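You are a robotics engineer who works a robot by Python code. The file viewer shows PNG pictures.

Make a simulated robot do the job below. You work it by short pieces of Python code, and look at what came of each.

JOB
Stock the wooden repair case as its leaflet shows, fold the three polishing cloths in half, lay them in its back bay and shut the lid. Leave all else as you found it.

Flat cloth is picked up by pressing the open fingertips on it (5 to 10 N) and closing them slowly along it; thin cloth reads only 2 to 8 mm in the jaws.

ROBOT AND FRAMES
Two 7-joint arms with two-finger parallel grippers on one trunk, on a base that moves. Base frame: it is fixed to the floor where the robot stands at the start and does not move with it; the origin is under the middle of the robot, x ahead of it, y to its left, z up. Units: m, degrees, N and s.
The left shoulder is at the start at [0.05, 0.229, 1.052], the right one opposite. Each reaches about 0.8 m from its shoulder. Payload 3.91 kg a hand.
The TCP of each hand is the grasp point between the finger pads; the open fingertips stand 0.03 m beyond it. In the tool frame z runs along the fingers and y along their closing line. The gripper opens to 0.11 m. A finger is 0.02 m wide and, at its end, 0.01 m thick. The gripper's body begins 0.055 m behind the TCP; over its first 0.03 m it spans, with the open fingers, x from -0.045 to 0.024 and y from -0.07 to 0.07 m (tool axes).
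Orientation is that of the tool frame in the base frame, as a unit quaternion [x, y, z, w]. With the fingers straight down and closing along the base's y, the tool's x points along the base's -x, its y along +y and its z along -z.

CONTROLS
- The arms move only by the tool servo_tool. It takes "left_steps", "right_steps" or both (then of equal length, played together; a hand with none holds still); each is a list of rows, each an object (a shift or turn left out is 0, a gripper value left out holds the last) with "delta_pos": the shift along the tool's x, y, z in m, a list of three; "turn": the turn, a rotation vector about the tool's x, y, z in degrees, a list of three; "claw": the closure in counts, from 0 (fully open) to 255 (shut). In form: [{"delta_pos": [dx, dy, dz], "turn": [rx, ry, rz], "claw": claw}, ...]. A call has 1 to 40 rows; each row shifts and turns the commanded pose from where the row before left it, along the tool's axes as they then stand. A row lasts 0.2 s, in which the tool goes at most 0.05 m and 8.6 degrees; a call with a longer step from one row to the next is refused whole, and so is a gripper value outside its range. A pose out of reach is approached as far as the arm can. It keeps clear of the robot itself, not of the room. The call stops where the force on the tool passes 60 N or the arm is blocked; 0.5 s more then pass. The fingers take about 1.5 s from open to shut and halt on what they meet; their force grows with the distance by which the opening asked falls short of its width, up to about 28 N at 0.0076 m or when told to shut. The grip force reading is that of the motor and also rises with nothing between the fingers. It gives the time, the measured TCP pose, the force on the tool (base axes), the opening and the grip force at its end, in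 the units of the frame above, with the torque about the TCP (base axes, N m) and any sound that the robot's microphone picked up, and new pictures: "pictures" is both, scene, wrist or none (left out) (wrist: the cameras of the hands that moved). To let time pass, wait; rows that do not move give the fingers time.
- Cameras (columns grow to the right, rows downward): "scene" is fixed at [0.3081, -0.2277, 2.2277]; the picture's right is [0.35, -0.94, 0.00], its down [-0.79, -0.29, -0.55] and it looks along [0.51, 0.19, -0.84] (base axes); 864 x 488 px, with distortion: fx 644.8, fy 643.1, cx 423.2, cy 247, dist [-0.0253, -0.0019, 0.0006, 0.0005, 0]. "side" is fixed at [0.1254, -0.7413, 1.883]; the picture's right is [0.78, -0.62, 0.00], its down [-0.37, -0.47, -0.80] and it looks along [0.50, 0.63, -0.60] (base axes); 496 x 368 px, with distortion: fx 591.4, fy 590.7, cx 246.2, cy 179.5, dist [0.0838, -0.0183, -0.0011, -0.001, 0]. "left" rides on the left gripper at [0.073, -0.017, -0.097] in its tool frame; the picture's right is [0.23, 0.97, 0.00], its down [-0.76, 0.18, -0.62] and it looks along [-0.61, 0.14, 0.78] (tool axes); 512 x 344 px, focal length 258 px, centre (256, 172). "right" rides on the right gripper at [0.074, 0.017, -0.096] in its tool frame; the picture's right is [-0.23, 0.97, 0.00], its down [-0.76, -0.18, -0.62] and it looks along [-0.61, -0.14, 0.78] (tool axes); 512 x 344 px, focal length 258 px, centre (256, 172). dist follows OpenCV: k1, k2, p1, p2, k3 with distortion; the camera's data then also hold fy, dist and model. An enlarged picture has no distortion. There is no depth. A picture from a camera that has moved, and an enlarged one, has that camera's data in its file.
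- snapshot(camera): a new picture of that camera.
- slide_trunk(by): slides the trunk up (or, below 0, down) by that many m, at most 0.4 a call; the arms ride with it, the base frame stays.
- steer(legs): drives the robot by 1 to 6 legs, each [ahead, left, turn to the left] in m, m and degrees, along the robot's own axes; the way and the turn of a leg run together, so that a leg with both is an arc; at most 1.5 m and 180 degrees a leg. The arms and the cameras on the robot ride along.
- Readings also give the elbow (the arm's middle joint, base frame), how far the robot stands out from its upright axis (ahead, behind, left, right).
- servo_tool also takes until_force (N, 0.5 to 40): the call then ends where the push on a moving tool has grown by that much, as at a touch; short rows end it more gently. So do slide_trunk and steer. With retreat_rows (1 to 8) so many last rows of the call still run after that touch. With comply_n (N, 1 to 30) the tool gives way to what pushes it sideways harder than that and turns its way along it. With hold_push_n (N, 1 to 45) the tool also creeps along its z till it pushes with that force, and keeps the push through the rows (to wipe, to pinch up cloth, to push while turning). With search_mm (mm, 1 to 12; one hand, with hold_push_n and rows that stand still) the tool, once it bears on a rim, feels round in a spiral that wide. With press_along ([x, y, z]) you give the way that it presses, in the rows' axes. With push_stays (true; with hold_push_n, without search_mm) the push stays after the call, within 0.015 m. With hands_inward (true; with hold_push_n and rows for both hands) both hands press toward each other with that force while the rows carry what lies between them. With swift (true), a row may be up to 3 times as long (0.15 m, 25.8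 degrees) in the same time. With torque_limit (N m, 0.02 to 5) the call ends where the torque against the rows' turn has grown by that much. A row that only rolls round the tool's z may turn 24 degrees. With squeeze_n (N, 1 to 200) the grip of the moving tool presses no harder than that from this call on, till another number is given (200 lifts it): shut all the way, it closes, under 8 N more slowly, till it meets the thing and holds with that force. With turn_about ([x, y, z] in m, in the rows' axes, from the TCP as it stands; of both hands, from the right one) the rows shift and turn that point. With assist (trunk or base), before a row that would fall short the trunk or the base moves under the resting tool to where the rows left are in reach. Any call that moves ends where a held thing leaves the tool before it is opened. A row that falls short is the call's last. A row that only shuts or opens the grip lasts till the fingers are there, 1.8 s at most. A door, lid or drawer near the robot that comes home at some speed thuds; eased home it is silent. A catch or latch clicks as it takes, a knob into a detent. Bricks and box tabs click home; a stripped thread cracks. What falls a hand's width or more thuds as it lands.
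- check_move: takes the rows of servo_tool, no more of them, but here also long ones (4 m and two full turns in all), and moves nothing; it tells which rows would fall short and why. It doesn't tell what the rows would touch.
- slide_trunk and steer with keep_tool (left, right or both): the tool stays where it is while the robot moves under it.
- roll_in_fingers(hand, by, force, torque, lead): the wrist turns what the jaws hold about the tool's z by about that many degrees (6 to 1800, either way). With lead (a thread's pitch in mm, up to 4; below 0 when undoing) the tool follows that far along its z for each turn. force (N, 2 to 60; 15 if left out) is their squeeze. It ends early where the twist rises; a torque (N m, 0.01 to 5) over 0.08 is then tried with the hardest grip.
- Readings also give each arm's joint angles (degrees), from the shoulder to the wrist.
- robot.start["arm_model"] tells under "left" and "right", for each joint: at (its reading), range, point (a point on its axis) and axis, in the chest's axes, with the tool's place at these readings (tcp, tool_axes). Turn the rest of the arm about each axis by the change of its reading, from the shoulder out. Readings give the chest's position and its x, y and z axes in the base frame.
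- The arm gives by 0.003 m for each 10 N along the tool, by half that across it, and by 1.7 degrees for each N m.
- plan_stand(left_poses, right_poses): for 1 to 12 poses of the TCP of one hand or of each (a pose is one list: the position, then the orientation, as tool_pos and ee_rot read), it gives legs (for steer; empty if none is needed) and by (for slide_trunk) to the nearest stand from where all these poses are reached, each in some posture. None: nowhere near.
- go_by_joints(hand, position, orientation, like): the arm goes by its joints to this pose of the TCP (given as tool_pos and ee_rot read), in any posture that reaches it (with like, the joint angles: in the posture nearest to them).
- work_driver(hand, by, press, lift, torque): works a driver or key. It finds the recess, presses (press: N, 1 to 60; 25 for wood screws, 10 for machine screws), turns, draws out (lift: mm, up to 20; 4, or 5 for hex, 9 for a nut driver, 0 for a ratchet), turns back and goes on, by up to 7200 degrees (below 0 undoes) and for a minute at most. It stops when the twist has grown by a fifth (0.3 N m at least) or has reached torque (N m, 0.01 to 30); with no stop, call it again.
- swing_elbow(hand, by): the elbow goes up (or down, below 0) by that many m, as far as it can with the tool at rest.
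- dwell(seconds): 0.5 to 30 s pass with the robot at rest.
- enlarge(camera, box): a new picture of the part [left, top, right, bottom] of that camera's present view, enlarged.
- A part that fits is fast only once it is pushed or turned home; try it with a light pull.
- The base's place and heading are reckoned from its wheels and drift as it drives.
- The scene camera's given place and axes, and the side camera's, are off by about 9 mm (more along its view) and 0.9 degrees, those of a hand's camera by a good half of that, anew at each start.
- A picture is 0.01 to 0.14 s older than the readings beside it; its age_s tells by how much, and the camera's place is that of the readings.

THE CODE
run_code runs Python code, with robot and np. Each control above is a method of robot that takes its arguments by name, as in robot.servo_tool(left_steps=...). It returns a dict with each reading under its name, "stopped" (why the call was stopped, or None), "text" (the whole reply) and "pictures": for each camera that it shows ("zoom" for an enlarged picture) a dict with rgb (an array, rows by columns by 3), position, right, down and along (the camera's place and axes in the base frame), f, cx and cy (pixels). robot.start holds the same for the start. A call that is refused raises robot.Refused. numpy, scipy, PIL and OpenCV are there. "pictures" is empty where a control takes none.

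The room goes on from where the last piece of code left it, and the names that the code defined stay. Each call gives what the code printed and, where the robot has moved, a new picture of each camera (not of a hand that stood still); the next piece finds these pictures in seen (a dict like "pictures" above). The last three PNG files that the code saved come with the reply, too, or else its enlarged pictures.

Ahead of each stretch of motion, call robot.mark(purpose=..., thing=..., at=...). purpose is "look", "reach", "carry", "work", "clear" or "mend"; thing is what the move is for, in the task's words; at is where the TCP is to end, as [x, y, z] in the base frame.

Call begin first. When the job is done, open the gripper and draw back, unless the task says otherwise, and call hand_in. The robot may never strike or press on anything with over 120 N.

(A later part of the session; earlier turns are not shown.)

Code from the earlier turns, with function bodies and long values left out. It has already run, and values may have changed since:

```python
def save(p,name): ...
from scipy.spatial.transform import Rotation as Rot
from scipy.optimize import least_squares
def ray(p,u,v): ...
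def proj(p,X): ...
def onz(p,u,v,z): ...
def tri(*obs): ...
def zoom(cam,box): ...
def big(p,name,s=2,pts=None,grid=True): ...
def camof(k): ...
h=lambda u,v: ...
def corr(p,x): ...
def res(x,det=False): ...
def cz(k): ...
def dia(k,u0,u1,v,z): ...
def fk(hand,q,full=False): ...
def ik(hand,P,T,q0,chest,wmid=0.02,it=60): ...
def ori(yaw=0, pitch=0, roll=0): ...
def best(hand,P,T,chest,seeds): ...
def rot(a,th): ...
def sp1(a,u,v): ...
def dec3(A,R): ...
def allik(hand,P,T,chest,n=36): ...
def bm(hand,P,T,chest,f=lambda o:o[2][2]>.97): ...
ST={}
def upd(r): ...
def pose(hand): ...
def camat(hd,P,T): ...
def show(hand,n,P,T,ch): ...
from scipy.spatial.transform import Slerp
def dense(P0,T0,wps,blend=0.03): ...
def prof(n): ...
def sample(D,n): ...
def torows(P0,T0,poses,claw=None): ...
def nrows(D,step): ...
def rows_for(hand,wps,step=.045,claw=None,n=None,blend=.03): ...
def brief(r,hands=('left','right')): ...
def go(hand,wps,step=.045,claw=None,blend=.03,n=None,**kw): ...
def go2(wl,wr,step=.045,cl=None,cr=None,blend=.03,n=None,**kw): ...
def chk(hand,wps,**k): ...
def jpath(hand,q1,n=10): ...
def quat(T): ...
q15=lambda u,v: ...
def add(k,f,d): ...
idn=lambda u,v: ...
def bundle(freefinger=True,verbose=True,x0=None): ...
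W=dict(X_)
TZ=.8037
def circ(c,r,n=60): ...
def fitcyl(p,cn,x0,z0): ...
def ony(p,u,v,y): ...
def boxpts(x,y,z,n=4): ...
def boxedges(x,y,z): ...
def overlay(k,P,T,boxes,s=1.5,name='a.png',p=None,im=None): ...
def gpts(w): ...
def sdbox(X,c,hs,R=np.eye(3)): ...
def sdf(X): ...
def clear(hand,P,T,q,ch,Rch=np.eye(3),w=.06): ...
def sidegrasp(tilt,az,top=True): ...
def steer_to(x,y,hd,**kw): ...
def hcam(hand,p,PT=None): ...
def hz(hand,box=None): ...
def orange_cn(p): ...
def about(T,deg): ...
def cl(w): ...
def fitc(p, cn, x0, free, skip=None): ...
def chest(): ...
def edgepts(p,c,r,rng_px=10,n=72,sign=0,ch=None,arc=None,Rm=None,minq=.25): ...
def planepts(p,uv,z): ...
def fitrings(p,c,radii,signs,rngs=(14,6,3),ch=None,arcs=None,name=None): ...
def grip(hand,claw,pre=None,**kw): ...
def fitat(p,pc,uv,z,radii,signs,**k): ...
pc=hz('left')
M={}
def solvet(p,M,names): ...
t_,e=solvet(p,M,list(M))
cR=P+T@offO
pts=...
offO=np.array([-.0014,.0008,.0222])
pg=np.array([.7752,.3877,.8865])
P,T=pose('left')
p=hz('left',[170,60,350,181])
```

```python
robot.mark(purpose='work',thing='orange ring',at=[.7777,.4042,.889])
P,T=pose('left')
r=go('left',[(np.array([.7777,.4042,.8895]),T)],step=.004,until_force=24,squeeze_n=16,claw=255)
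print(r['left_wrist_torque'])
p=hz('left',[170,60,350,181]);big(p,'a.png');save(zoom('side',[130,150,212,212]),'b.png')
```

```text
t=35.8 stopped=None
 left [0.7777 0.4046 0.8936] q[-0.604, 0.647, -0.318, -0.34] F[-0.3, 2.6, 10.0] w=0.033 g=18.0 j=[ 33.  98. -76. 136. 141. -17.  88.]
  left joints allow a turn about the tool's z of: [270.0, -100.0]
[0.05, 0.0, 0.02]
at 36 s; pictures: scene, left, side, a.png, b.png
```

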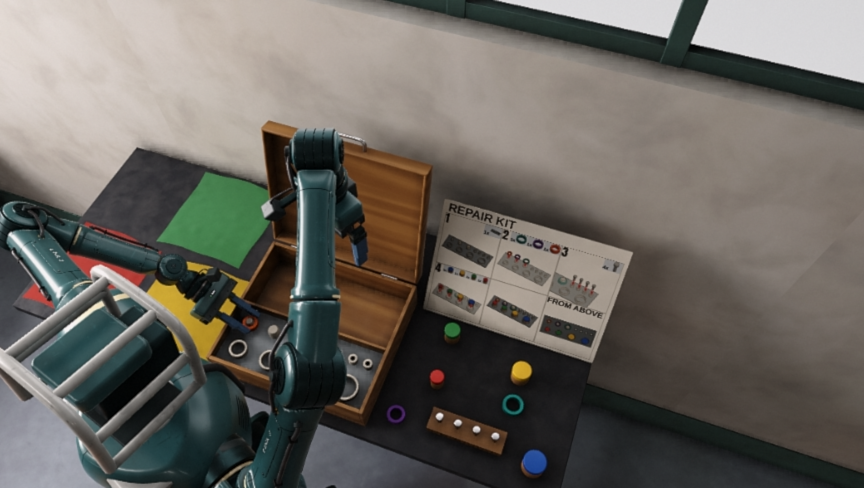

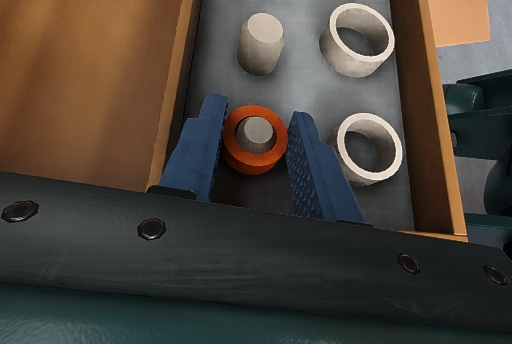

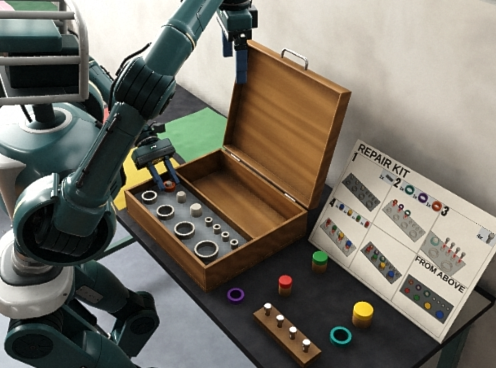

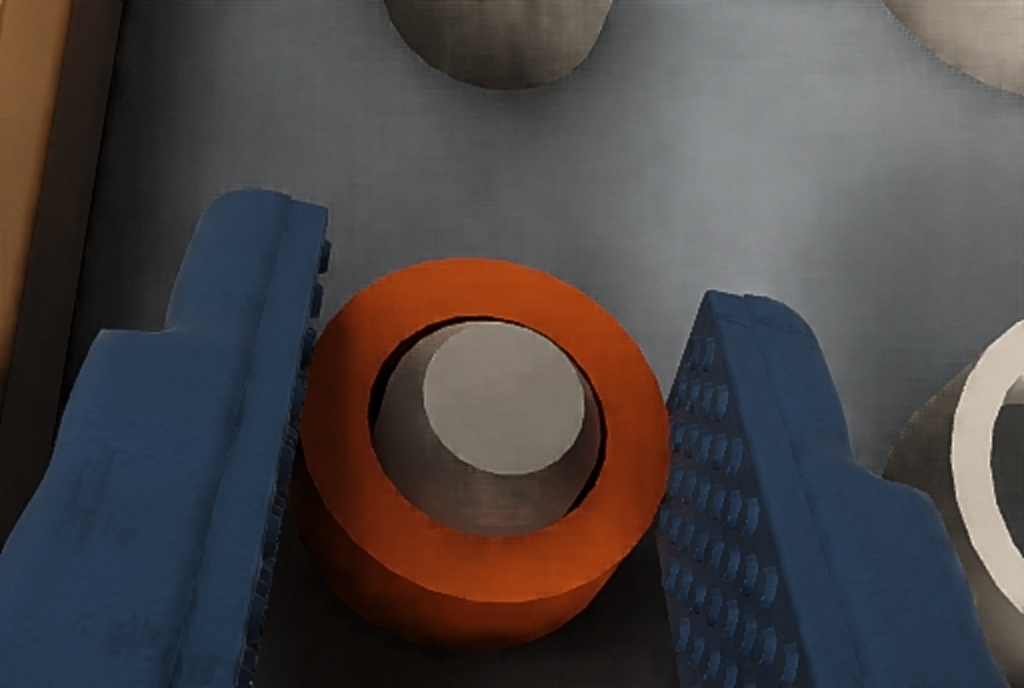

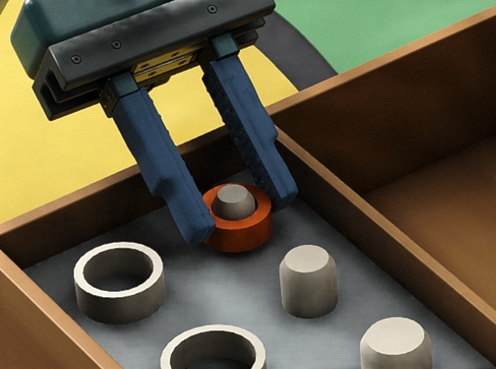

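```python
P,T=pose('left')
r=upd(robot.servo_tool(left_steps=torows(P,T,[(P+[0,0,-.002*i],T) for i in range(1,7)]),until_force=16));brief(r,('left',))
print(r['left_wrist_torque'])
p=hz('left',[170,60,350,181]);big(p,'a.png');save(zoom('side',[130,150,212,212]),'b.png')
```

```text
t=37.8 stopped=stopped in row 6 (left hand): the force on the tool changed by as much as was asked; the commanded pose now lies on the row's line, as far along as the tool got
 left [0.7783 0.4035 0.8871] q[-0.603, 0.648, -0.319, -0.339] F[1.0, 0.3, 3.0] w=0.033 g=16.0 j=[ 33.  97. -76. 136. 141. -16.  87.]
  left joints allow a turn about the tool's z of: [270.0, -100.0]
  stopped in row 6 (left hand): the force on the tool changed by as much as was asked; the commanded pose now lies on the row's line, as far along as the tool got
[0.0, 0.01, -0.02]
at 38 s; pictures: scene, left, side, a.png, b.png
```

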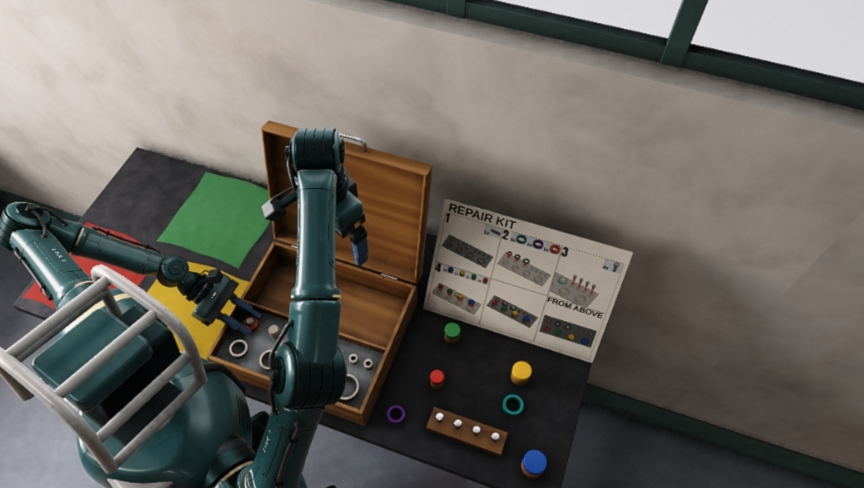

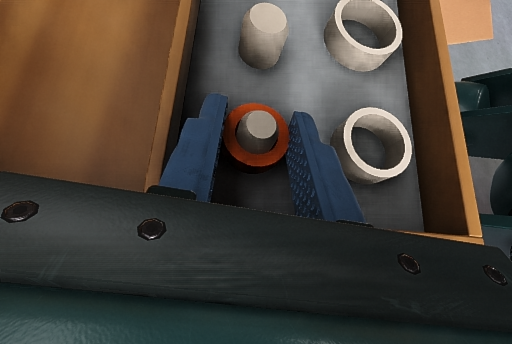

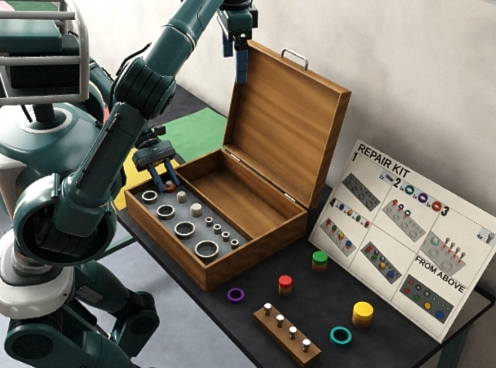

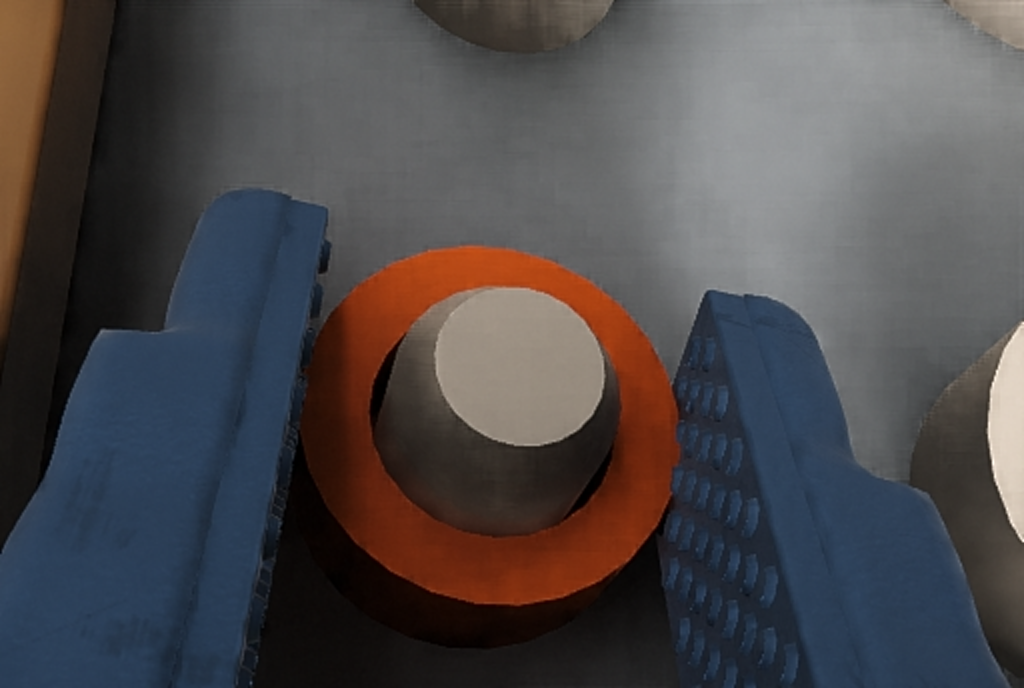

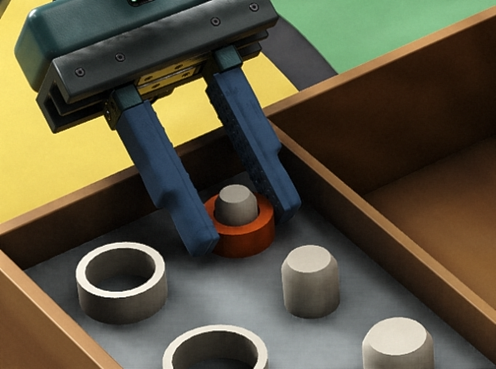

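```python
p=hz('left',[200,85,410,200]);pc=hz('left')
for n,uv,z,radii,sg in[('ring',(256,134.5),.8745,[.0166],[0]),('peg',(261,124.5),.8865,[.007],[0]),('cup1',(378,139),.8775,[.02,.0158],[-1,1])]:
    c,rad,e,k=fitat(p,pc,uv,z,radii,sg,rngs=(5,3,2));hh=pc['position'][2]-z
    print(n,c,rad,e,k,'z by size',pc['position'][2]-hh*radii[0]/rad[0])
p2=hz('left',[220,0,320,80]);c,rad,e,k=fitat(p2,pc,(267,19),.8865,[.0099],[0],rngs=(8,4,2));print('peg2',c,rad,e)
big(p2,'a.png',pts=np.vstack([proj(p2,circ([c[0],c[1],z],.0137,24)) for z in(.8605,)]))
P,T=pose('left');Tpark=ori(-115);Tm=Slerp([0,1],Rot.from_matrix([T,about(Tpark,180)]))(.6).as_matrix()
for sg in(1,-1):
    wp=[(P+[0,.012,.05],T),([.87,.54,1.0],about(Tm,90*sg)),([.95,.61,1.02],Tpark)];print(sg,about(Tm,90*sg)[:,0]);chk('left',wp)
```

```text
ring [0.7758 0.3851 0.8745] [0.0172] 0.048 67 z by size 0.8785147625034125
peg [0.7757 0.3858 0.8865] [0.007] 0.041 71 z by size 0.8872477823918217
cup1 [0.71   0.3816 0.8775] [0.0201 0.016 ] 0.052 133 z by size 0.8782754019434351
peg2 [0.7752 0.3232 0.8865] [0.01] 0.045
1 [-0.9568  0.2872 -0.0453]
every row is in reach
-1 [ 0.9568 -0.2872  0.0453]
left hand would fall short: row 15, 16, 17, 18, 19, 20, 21, 22, 23, 24, 25 (row 15: joint 5, 7 at its end (1 is at the shoulder); short by 0.005 m and 4.0 degrees; another posture of the arm reaches the last pose; with assist the robot looks for a place from which the rows are in reach)
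at 38 s; pictures: scene, side, a.png
```

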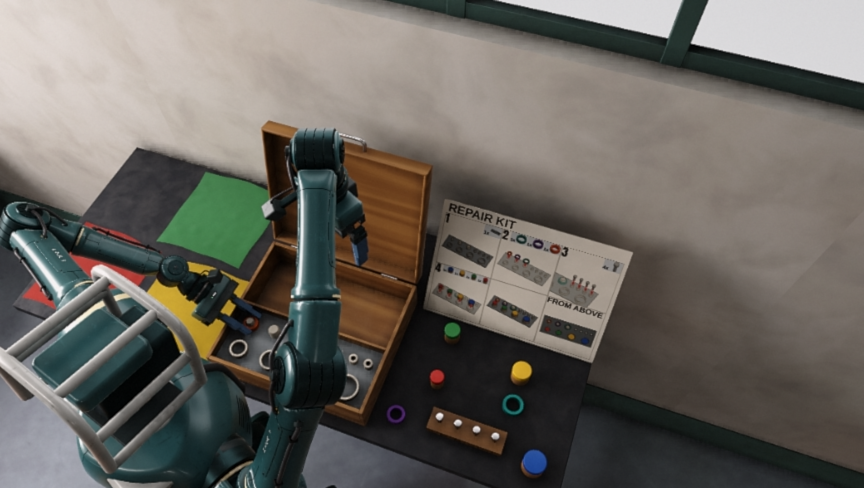

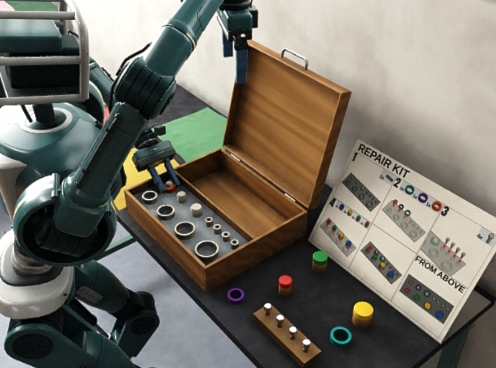

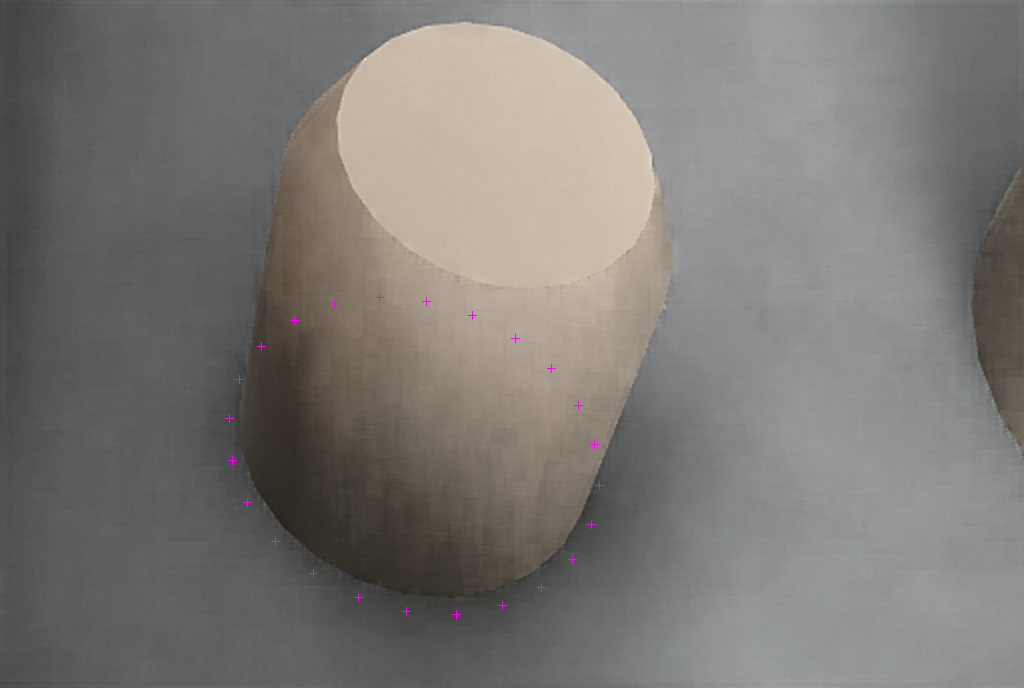

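```python
robot.mark(purpose='clear',thing='orange ring',at=[.95,.61,1.02])
r=grip('left',cl(.042))
p=hz('left',[200,85,410,200]);pc=hz('left')
c,rad,e,k=fitat(p,pc,(256,135),.8755,[.0166],[0],rngs=(8,4,2),name='a.png');print(c,rad,e)
save(zoom('side',[130,150,212,212]),'b.png')
```

```text
t=38.4 stopped=None
 left [0.7779 0.4044 0.8867] q[-0.605, 0.648, -0.316, -0.338] F[0.4, -0.3, 1.6] w=0.0419 g=0.0 j=[ 32.  97. -76. 136. 140. -16.  89.]
  left joints allow a turn about the tool's z of: [270.0, -100.0]
[0.7759 0.3857 0.8755] [0.017] 0.05
at 38 s; pictures: scene, left, side, a.png, b.png
```

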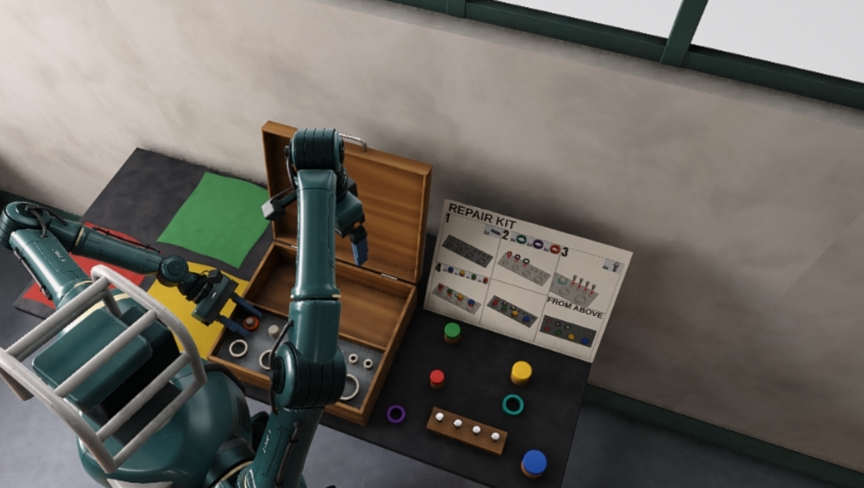

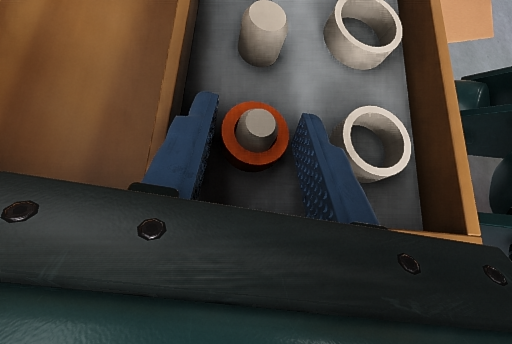

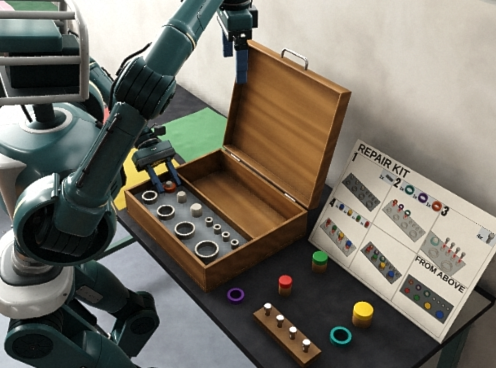

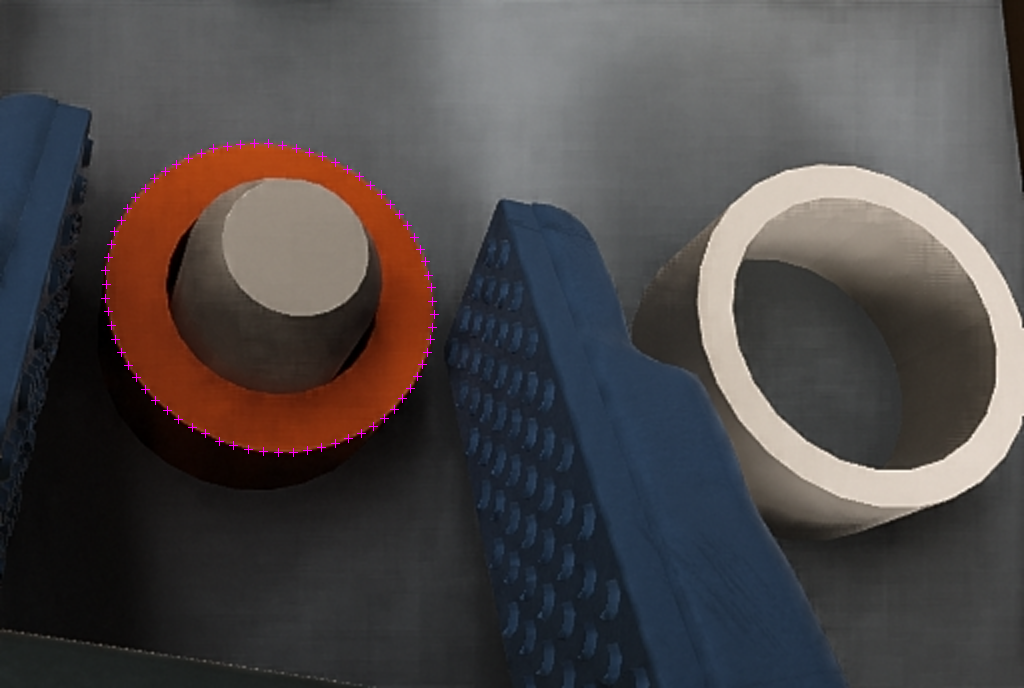

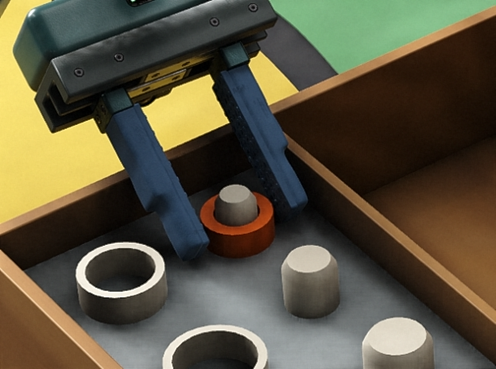

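```python
P,T=pose('left')
r=go('left',[(P+[0,.012,.05],T),([.87,.54,1.0],about(Tm,90)),([.95,.61,1.02],Tpark)],step=.048)
robot.mark(purpose='reach',thing='teal ring',at=[.821,-.23,.835])
r=steer_to(.39,.27,0)
```

```text
t=44.4 stopped=None
 left [0.9499 0.6107 1.0196] q[0.842, 0.539, -0.002, 0.0] F[-0.1, 0.1, 0.9] w=0.0419 g=0.0 j=[ 51.  95. -43. 108.  96. -97. -75.]
  left joints allow a turn about the tool's z of: [90.0, -240.0]
t=46.5 stopped=None
 left [0.73   0.7505 1.0197] q[0.701, 0.713, -0.003, 0.0] F[0.0, 0.1, 0.3] w=0.0419 g=0.1 j=[ 51.  95. -43. 108.  96. -97. -74.]
 right [0.8073 0.2418 1.3645] q[-0.003, 1.0, 0.001, 0.005] F[0.0, -0.2, 0.1] w=0.1099 g=0.0 j=[ 148.   -0. -115.   45.  -32.  115. -135.]
[0.393, 0.2643, 0.6] [0.3909, 0.267, 1.1514]
at 46 s; pictures: scene, right, left, side
```

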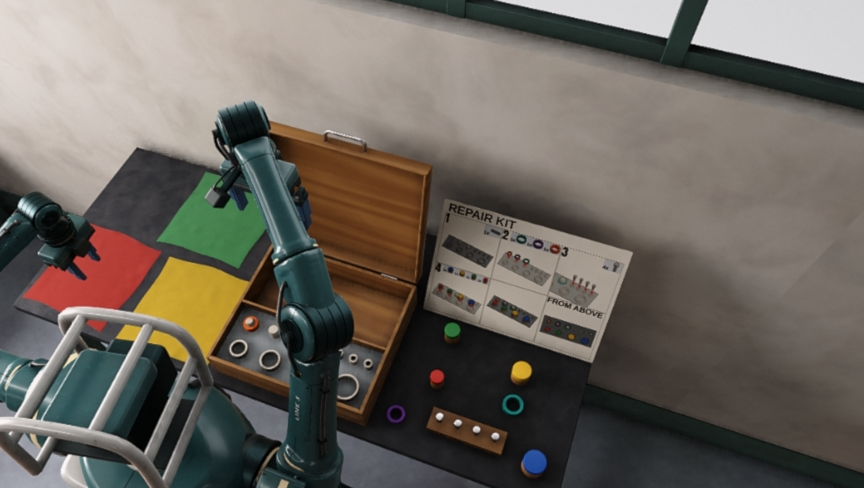

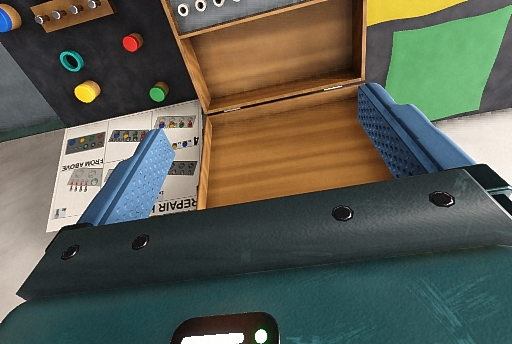

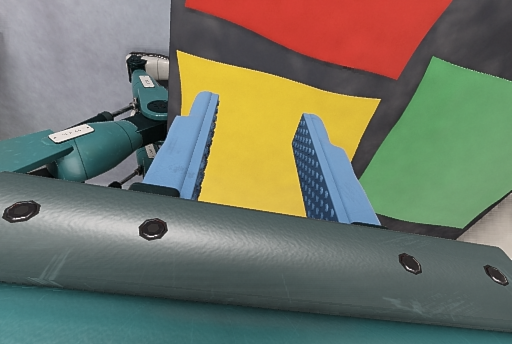

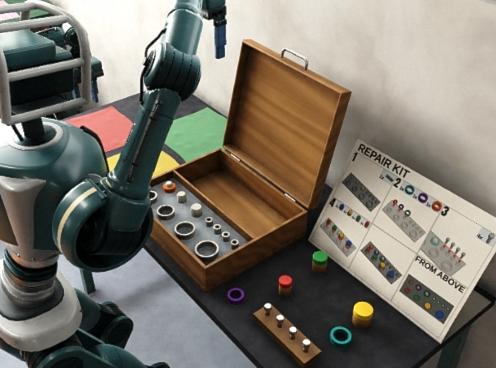

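```python
CH=np.array(ST['chest position']);PH=[.821,-.232,.94]
o=bm('right',PH,ori(0),CH,lambda o:o[2][2]>1.08 and o[1][5]<0 and o[1][0]>50);print(o);jpath('right',o[1])
try:
    r=upd(robot.go_by_joints(hand='right',position=PH,orientation=quat(ori(0)),like=[float(v) for v in o[1]]));brief(r,('right',))
except robot.Refused as e: print('REF',e)
p=hz('right');big(p,'a.png',pts=proj(p,[W[n] for n in('pin1','pin2','pin3','pin4','red','green','yellow','blue','teal')]))
```

```text
(np.float64(31.53557257249099), array([ 102.5409,   77.9343, -108.9165,   87.9525,   92.8548,  -83.4644,    9.4274]), array([ 0.5236, -0.2612,  1.1631]))
0.0 [0.807 0.239 1.365] z-axis [ 0.01  0.   -1.  ] elb [0.61 0.06 1.41] wr [0.8  0.24 1.55]
0.1 [0.845 0.266 1.359] z-axis [-0.    0.44 -0.9 ] elb [0.63 0.02 1.39] wr [0.84 0.18 1.53]
0.2 [0.885 0.276 1.38 ] z-axis [ 0.04  0.79 -0.61] elb [ 0.65 -0.03  1.37] wr [0.88 0.13 1.5 ]
0.3 [0.939 0.251 1.411] z-axis [ 0.19  0.95 -0.23] elb [ 0.66 -0.07  1.35] wr [0.9  0.07 1.45]
0.4 [1.003 0.185 1.426] z-axis [0.45 0.89 0.09] elb [ 0.66 -0.11  1.32] wr [0.92 0.02 1.41]
0.5 [1.065 0.087 1.403] z-axis [0.73 0.64 0.22] elb [ 0.65 -0.14  1.29] wr [ 0.93 -0.04  1.36]
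0.6 [ 1.101 -0.025  1.332] z-axis [0.95 0.31 0.12] elb [ 0.64 -0.17  1.26] wr [ 0.92 -0.08  1.31]
0.7 [ 1.095 -0.126  1.224] z-axis [ 0.98  0.01 -0.19] elb [ 0.62 -0.2   1.23] wr [ 0.91 -0.13  1.26]
0.8 [ 1.04  -0.197  1.104] z-axis [ 0.8  -0.16 -0.57] elb [ 0.59 -0.23  1.2 ] wr [ 0.89 -0.17  1.21]
0.9 [ 0.942 -0.231  1.001] z-axis [ 0.45 -0.15 -0.88] elb [ 0.56 -0.25  1.18] wr [ 0.86 -0.2   1.17]
1.0 [ 0.821 -0.232  0.94 ] z-axis [-0. -0. -1.] elb [ 0.52 -0.26  1.16] wr [ 0.82 -0.23  1.13]
t=51.7 stopped=None
 right [ 0.8209 -0.2323  0.9399] q[0.002, 1.0, 0.002, -0.001] F[0.0, 0.2, 0.3] w=0.1099 g=0.0 j=[  99.   79. -105.   88.   92.  -84.   10.]
at 52 s; pictures: scene, right, side, a.png
```

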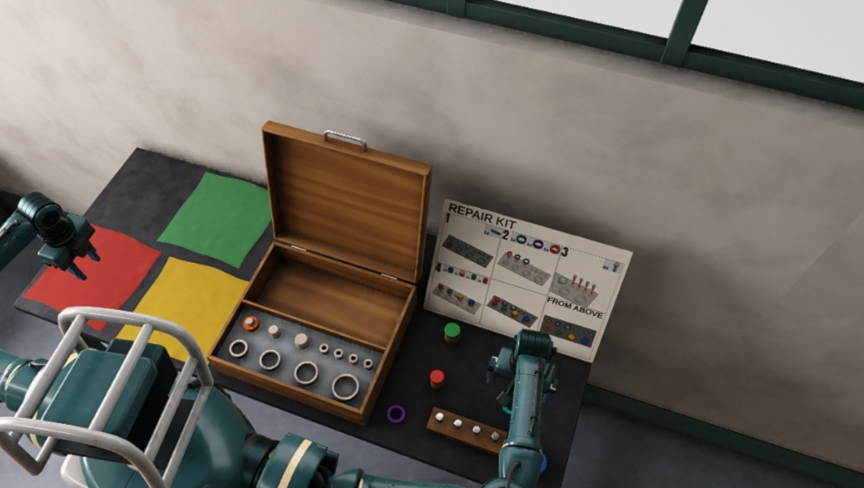

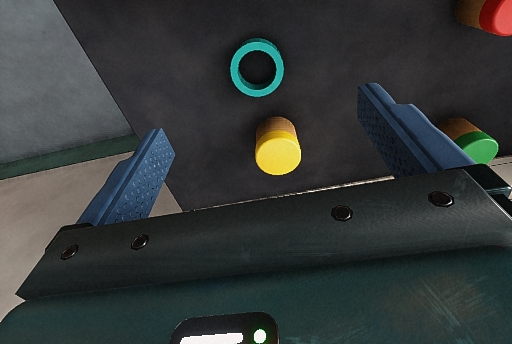

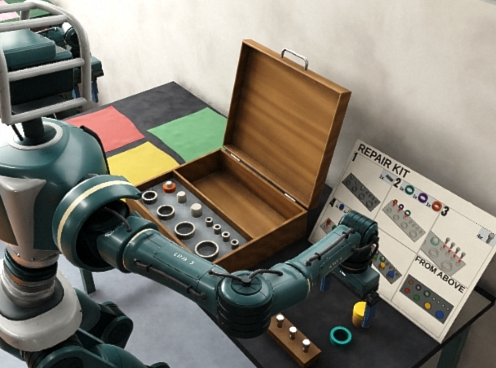

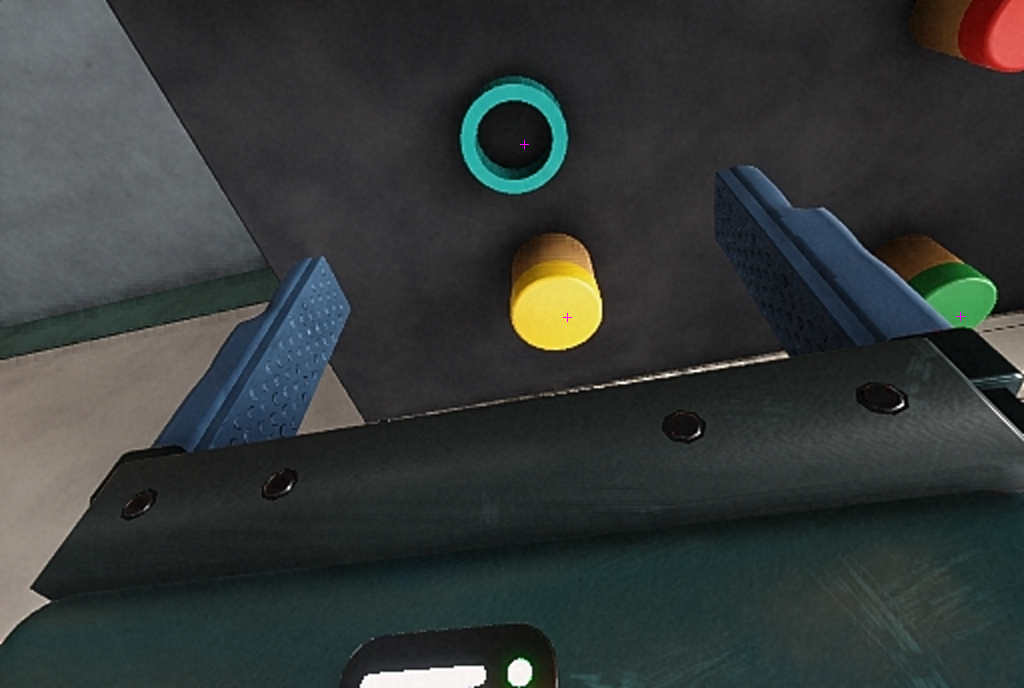

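```python
def boxaround(pc,X,half):
    u,v=proj(pc,X)[0];hw=max(half,29)
    u=np.clip(u,hw*1.49,512-hw*1.49);v=np.clip(v,hw,344-hw)
    return [float(u-hw*1.488),float(v-hw),float(u+hw*1.488),float(v+hw)]
def meas(hand,X,radii,signs,half=45,rngs=(22,10,4,2),name=None,**k):
    pc=hz(hand);p=hz(hand,boxaround(pc,X,half));c,rad,e,n=fitrings(p,X,radii,signs,rngs=rngs,name=name,**k)
    hh=p['position'][2]-X[2];zs=p['position'][2]-hh*radii[0]/rad[0]
    print('meas',c,rad,'err',e,'n',n,'z by size',round(zs,4));return c,rad,p
pc=hz('right');c,rad,p=meas('right',onz(pc,257,69,.818),[.023,.0168],[-1,1],half=40,rngs=(10,5,2),name='a.png');cT=c;pT1=p
cy,rad,p=meas('right',onz(pc,278,157,.8446),[.02],[0],half=40,rngs=(10,5,2),name='b.png')
```

```text
meas [ 0.8188 -0.2331  0.818 ] [0.0225 0.0165] err 0.045 n 141 z by size 0.8132
meas [ 0.8924 -0.2296  0.8446] [0.0212] err 0.057 n 50 z by size 0.8556
at 52 s; pictures: a.png, b.png
```

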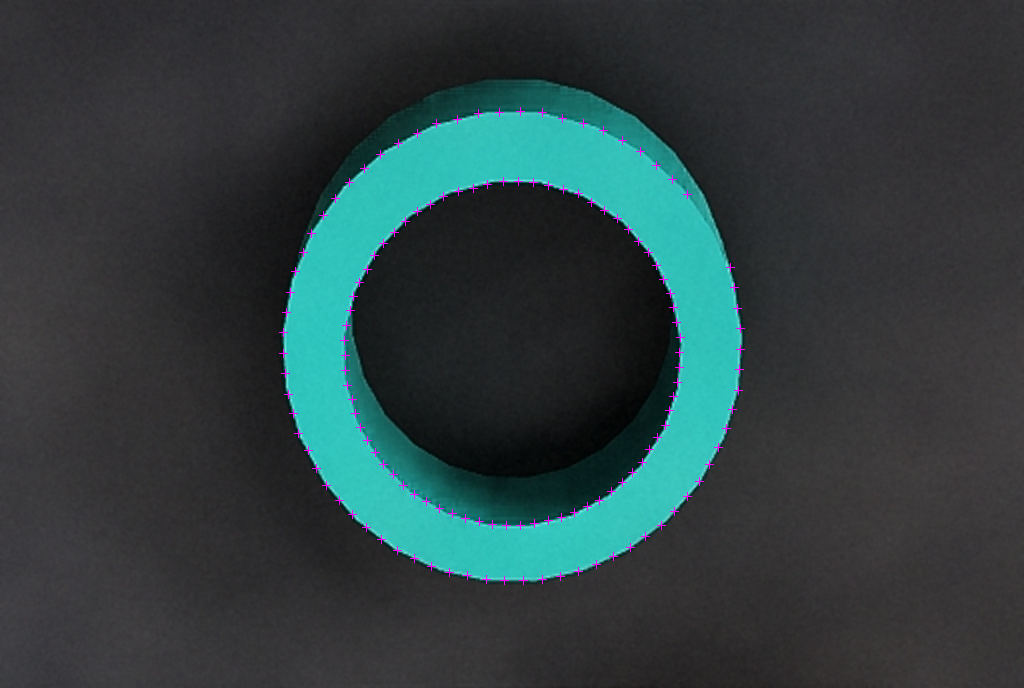

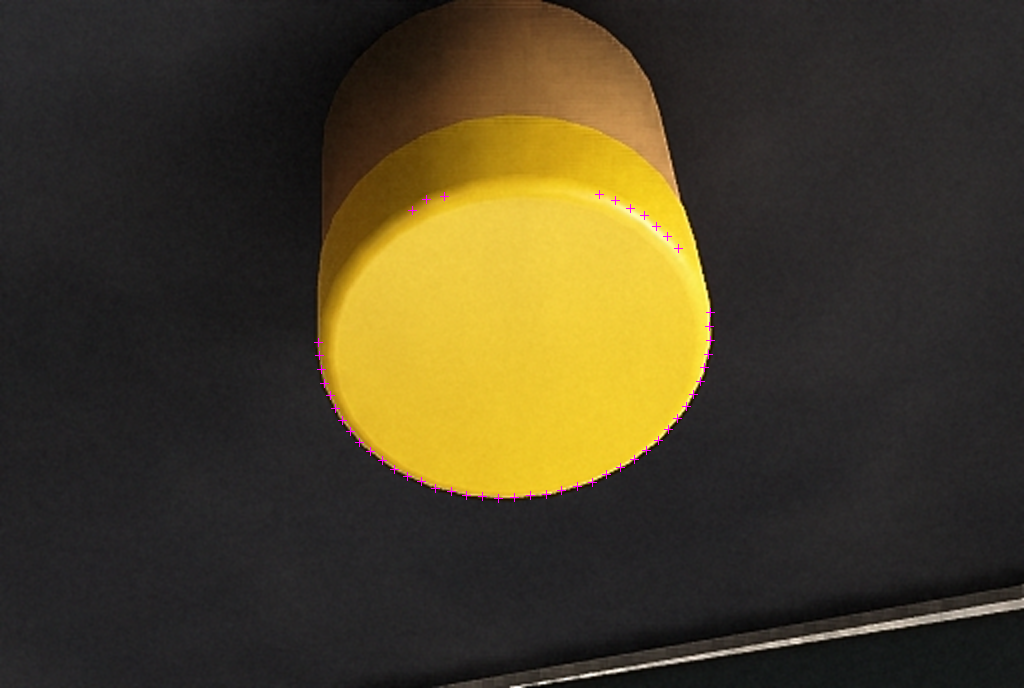

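```python
T0=ori(0);FX=np.array([.0015,0,0])
Pg=np.array([cT[0],cT[1],TZ+.033])-T0@FX
robot.mark(purpose='reach',thing='teal ring',at=[float(v) for v in Pg])
r=go('right',[(Pg,T0)],step=.025,claw=cl(.06))
c,rad,p=meas('right',cT,[.0225,.0165],[-1,1],half=65,name='a.png')
print(tri((pT1,*proj(pT1,cT)[0]),(p,*proj(p,c)[0])))
P,T=pose('right');print(T.T@(c-P))
```

```text
t=53.3 stopped=None
 right [ 0.8206 -0.2332  0.8367] q[0.0, 1.0, -0.003, 0.0] F[0.1, 0.1, 0.2] w=0.0601 g=0.0 j=[  86.   75. -108.   84.   91.  -68.    9.]
  right joints allow a turn about the tool's z of: [160.0, -180.0]
meas [ 0.8184 -0.2326  0.818 ] [0.0221 0.0162] err 0.052 n 138 z by size 0.8156
(array([ 0.8195, -0.2331,  0.8159]), [0.0002, 0.0002])
[0.0022 0.0007 0.0187]
at 53 s; pictures: scene, right, side, a.png
```

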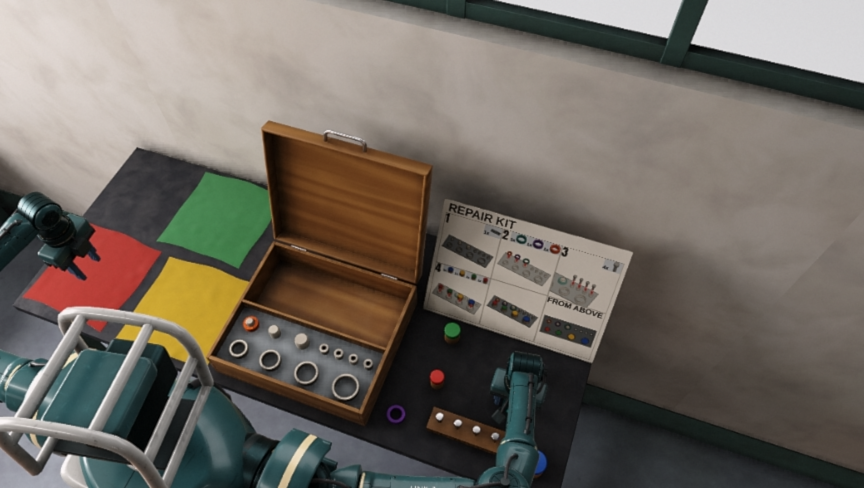

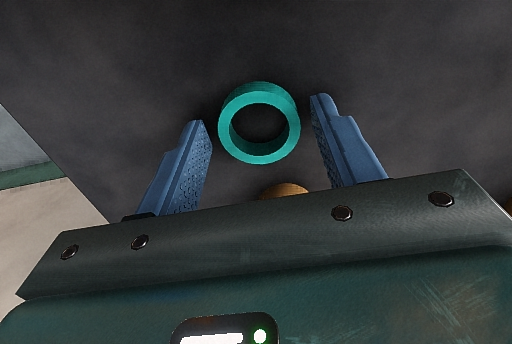

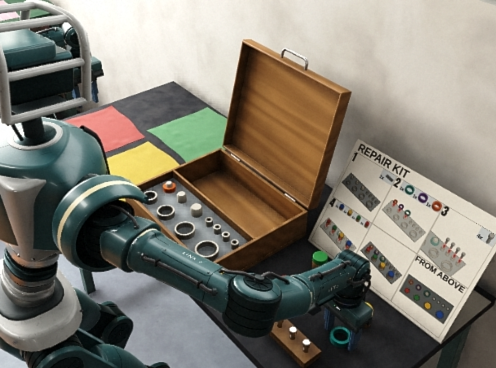

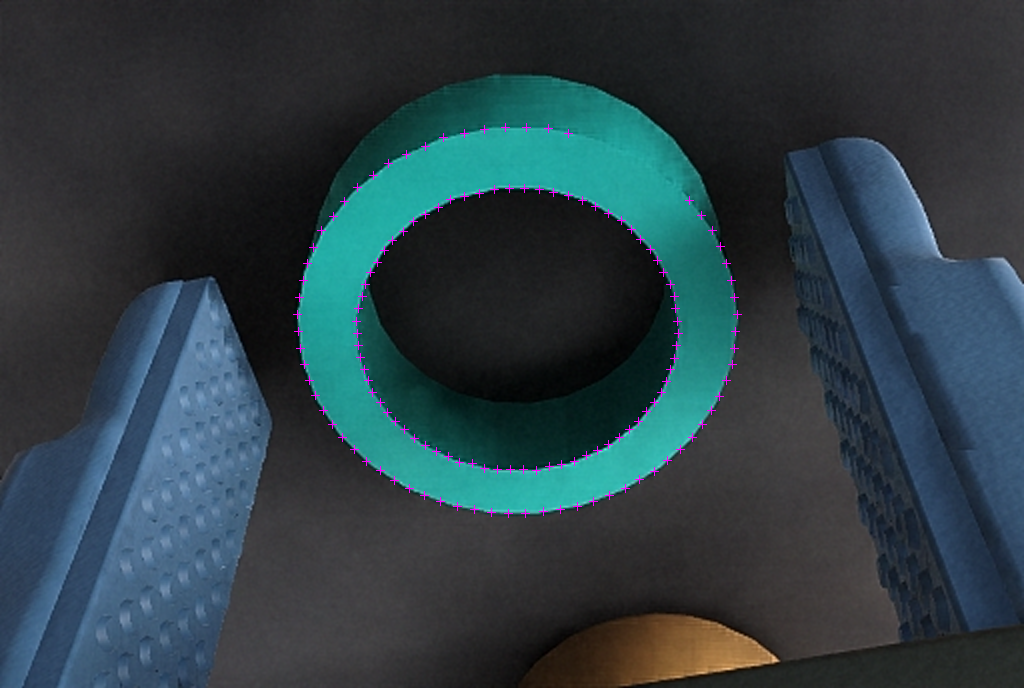

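```python
r=grip('right',cl(.0415))
P,T=pose('right');offT=T.T@(np.array([.8195,-.2331,.8159])-P)
robot.mark(purpose='carry',thing='teal ring',at=[.776,.259,.897])
r=go('right',[(P+[0,0,.05],T0),([.80,-.08,.965],T0),([.776,.258,.975],T0)],blend=.06)
pc=hz('right');big(pc,'a.png',pts=proj(pc,[W[n] for n in('peg1','peg2','peg3','so1','so2','so3','so4','cup3')]))
```

```text
t=54.1 stopped=None
 right [ 0.8209 -0.2332  0.8373] q[-0.002, 1.0, -0.003, 0.001] F[0.2, -0.1, 1.1] w=0.0413 g=1.2 j=[  86.   75. -108.   84.   91.  -68.    9.]
  right joints allow a turn about the tool's z of: [160.0, -180.0]
t=57.5 stopped=None
 right [0.7754 0.2591 0.9752] q[0.0, 1.0, 0.001, 0.002] F[0.1, -0.1, 0.1] w=0.0416 g=1.6 j=[ 99.  18. -97. 106.  97. -83.  87.]
  right joints allow a turn about the tool's z of: [120.0, -260.0]
at 58 s; pictures: scene, right, side, a.png
```

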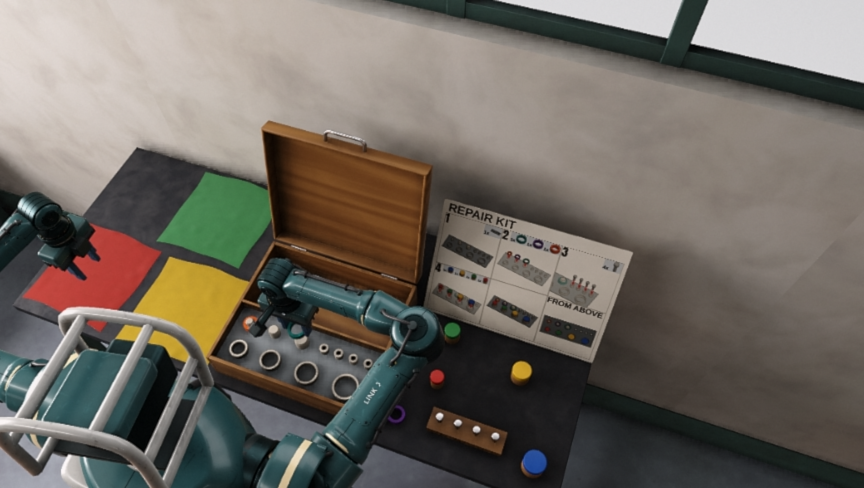

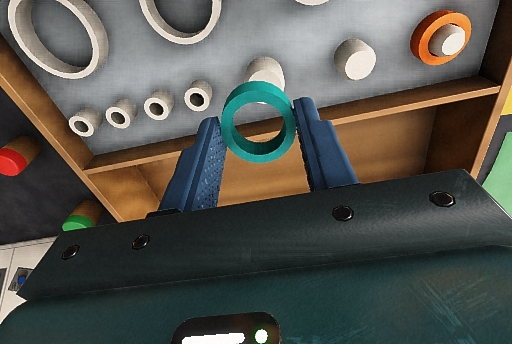

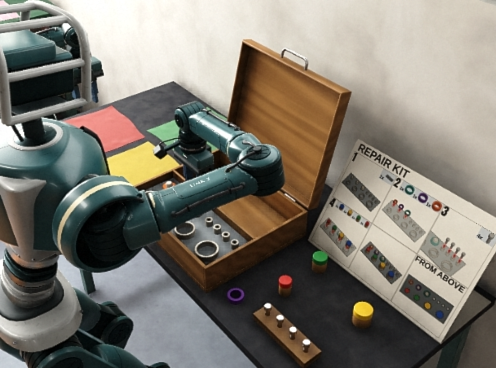

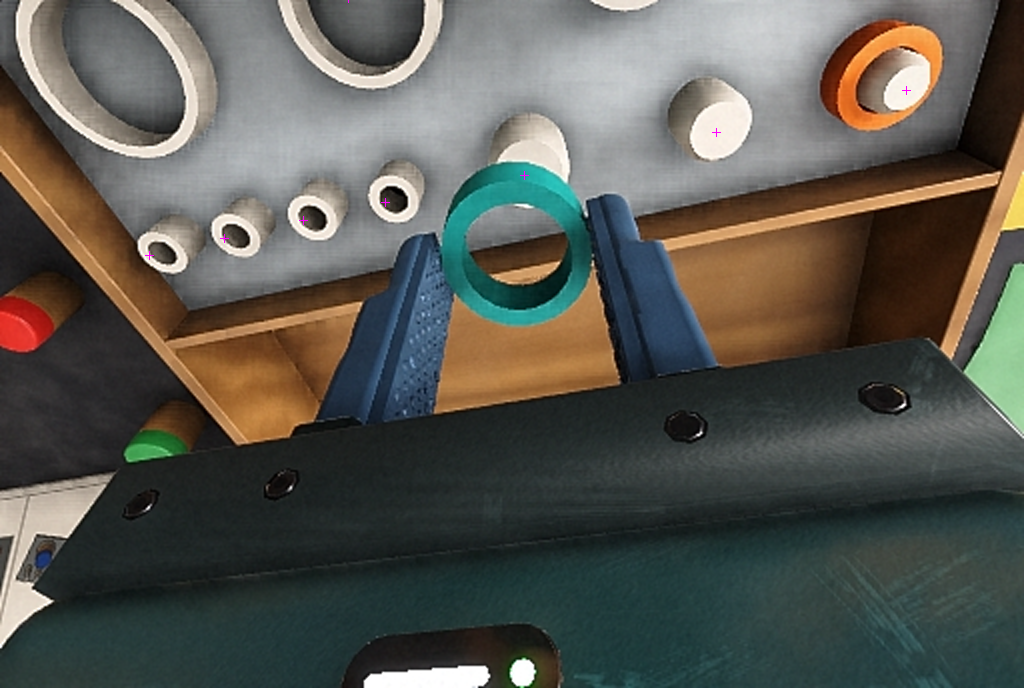

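```python
DZ=-.004
RAD=dict(peg1=([.007],[0]),peg2=([.010],[0]),peg3=([.013],[0]),cup1=([.020,.016],[-1,1]),cup2=([.023,.019],[-1,1]),cup3=([.026,.022],[-1,1]),cup4=([.029,.025],[-1,1]))
for i in '1234': RAD['so'+i]=([.0095,.0055],[-1,1])
pc=hz('right');M1={}
for n,uv in dict(so4=(162,252),so3=(234,234),so2=(312,216),so1=(393,198),peg2=(718,129),peg1=(905,87),cup4=(105,60)).items():
    print(n,end=' ');c,rad,p=meas('right',onz(pc,*h(*uv),W[n][2]+DZ),*RAD[n],half=60 if n[0]=='c' else 30,rngs=(10,5,2));M1[n]=(c,rad,p)
def solve4(M,names):
    X=np.array([W[n] for n in names]);c0=np.array([.776,.26,0])
    tf=lambda t,X:(X-c0)@rot(np.array([0,0,1.]),t[3]).T+c0+t[:3]
    def f(t):
        Y=tf(t,X);return np.concatenate([(proj(M[n][2],y)[0]-proj(M[n][2],M[n][0])[0])*258/M[n][2]['f'] for n,y in zip(names,Y)])
    s=least_squares(f,np.zeros(4),x_scale=.001);print('t',s.x,'res px',s.fun.round(1));return lambda X:tf(s.x,np.array(X))
tf1=solve4(M1,list(M1));print(tf1(W['peg3']),tf1(W['peg2']))
P,T=pose('right');p=hz('right',[200,45,340,170]);cR=P+T@offT
big(p,'a.png',pts=np.vstack([proj(p,circ(tf1(W['peg3']),.013,24)),proj(p,circ(cR,.0165,24)),proj(p,circ(cR,.0225,24))]))
```

```text
so4 meas [0.7784 0.0993 0.8782] [0.01   0.0059] err 0.033 n 144 z by size 0.8878
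so3 meas [0.778  0.1354 0.8784] [0.01   0.0059] err 0.022 n 144 z by size 0.8878
so2 meas [0.7779 0.1711 0.8783] [0.01   0.0059] err 0.03 n 144 z by size 0.8879
so1 meas [0.7776 0.207  0.8782] [0.01   0.0059] err 0.027 n 144 z by size 0.8878
peg2 meas [0.7775 0.3334 0.8834] [0.0101] err 0.045 n 51 z by size 0.8855
peg1 meas [0.7771 0.3959 0.8833] [0.0071] err 0.021 n 60 z by size 0.8851
cup4 meas [0.7124 0.1235 0.8744] [0.0293 0.0251] err 0.06 n 116 z by size 0.8762
t [ 0.0014  0.0023 -0.0033  0.0048] res px [-0.9  0.4 -0.5  0.5 -0.2  0.3 -0.4  0.5 -0.1 -0.6  0.1 -0.   1.6 -0.8]
[0.7773 0.2634 0.8841] [0.7767 0.3331 0.8841]
at 58 s; pictures: a.png
```

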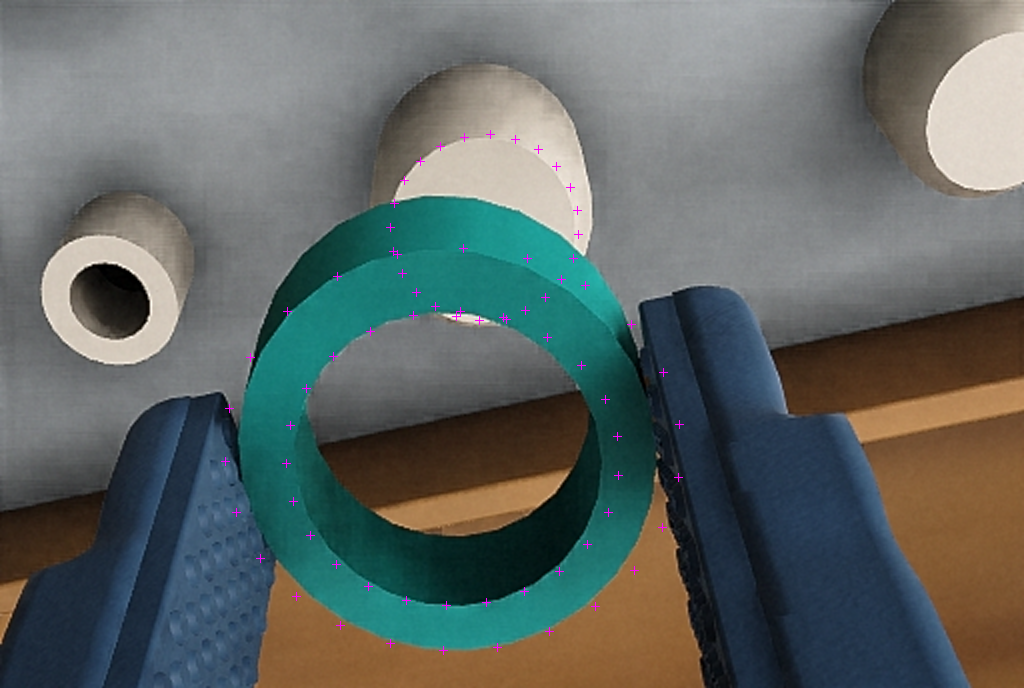

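```python
pg=np.array([.7777,.2632,.884]);P,T=pose('right')
r=go('right',[(pg+[0,0,.04]-T0@offT,T0),(pg+[0,0,.017]-T0@offT,T0)],step=.025,blend=.015)
robot.mark(purpose='work',thing='teal ring',at=[.779,.263,.894])
r=go('right',[(pg+[0,0,-.016]-T0@offT,T0)],step=.005,until_force=20)
p=hz('right',[180,65,340,172]);big(p,'a.png');save(zoom('side',[150,165,232,227]),'b.png')
```

```text
t=58.5 stopped=None
 right [0.7795 0.262  0.9227] q[0.0, 1.0, 0.0, -0.003] F[0.1, 0.0, 0.4] w=0.0416 g=1.4 j=[  94.   17. -101.  104.   91.  -80.   87.]
  right joints allow a turn about the tool's z of: [90.0, -250.0]
t=61.0 stopped=stopped in row 9 (right hand): the force on the tool changed by as much as was asked; the commanded pose now lies on the row's line, as far along as the tool got
 right [0.7794 0.2626 0.8999] q[-0.003, 1.0, 0.002, 0.003] F[0.2, 0.1, 1.1] w=0.0446 g=9.9 j=[  91.   17. -102.  104.   88.  -78.   87.]
  right joints allow a turn about the tool's z of: [80.0, -260.0]
  stopped in row 9 (right hand): the force on the tool changed by as much as was asked; the commanded pose now lies on the row's line, as far along as the tool got
at 61 s; pictures: scene, right, side, a.png, b.png
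```

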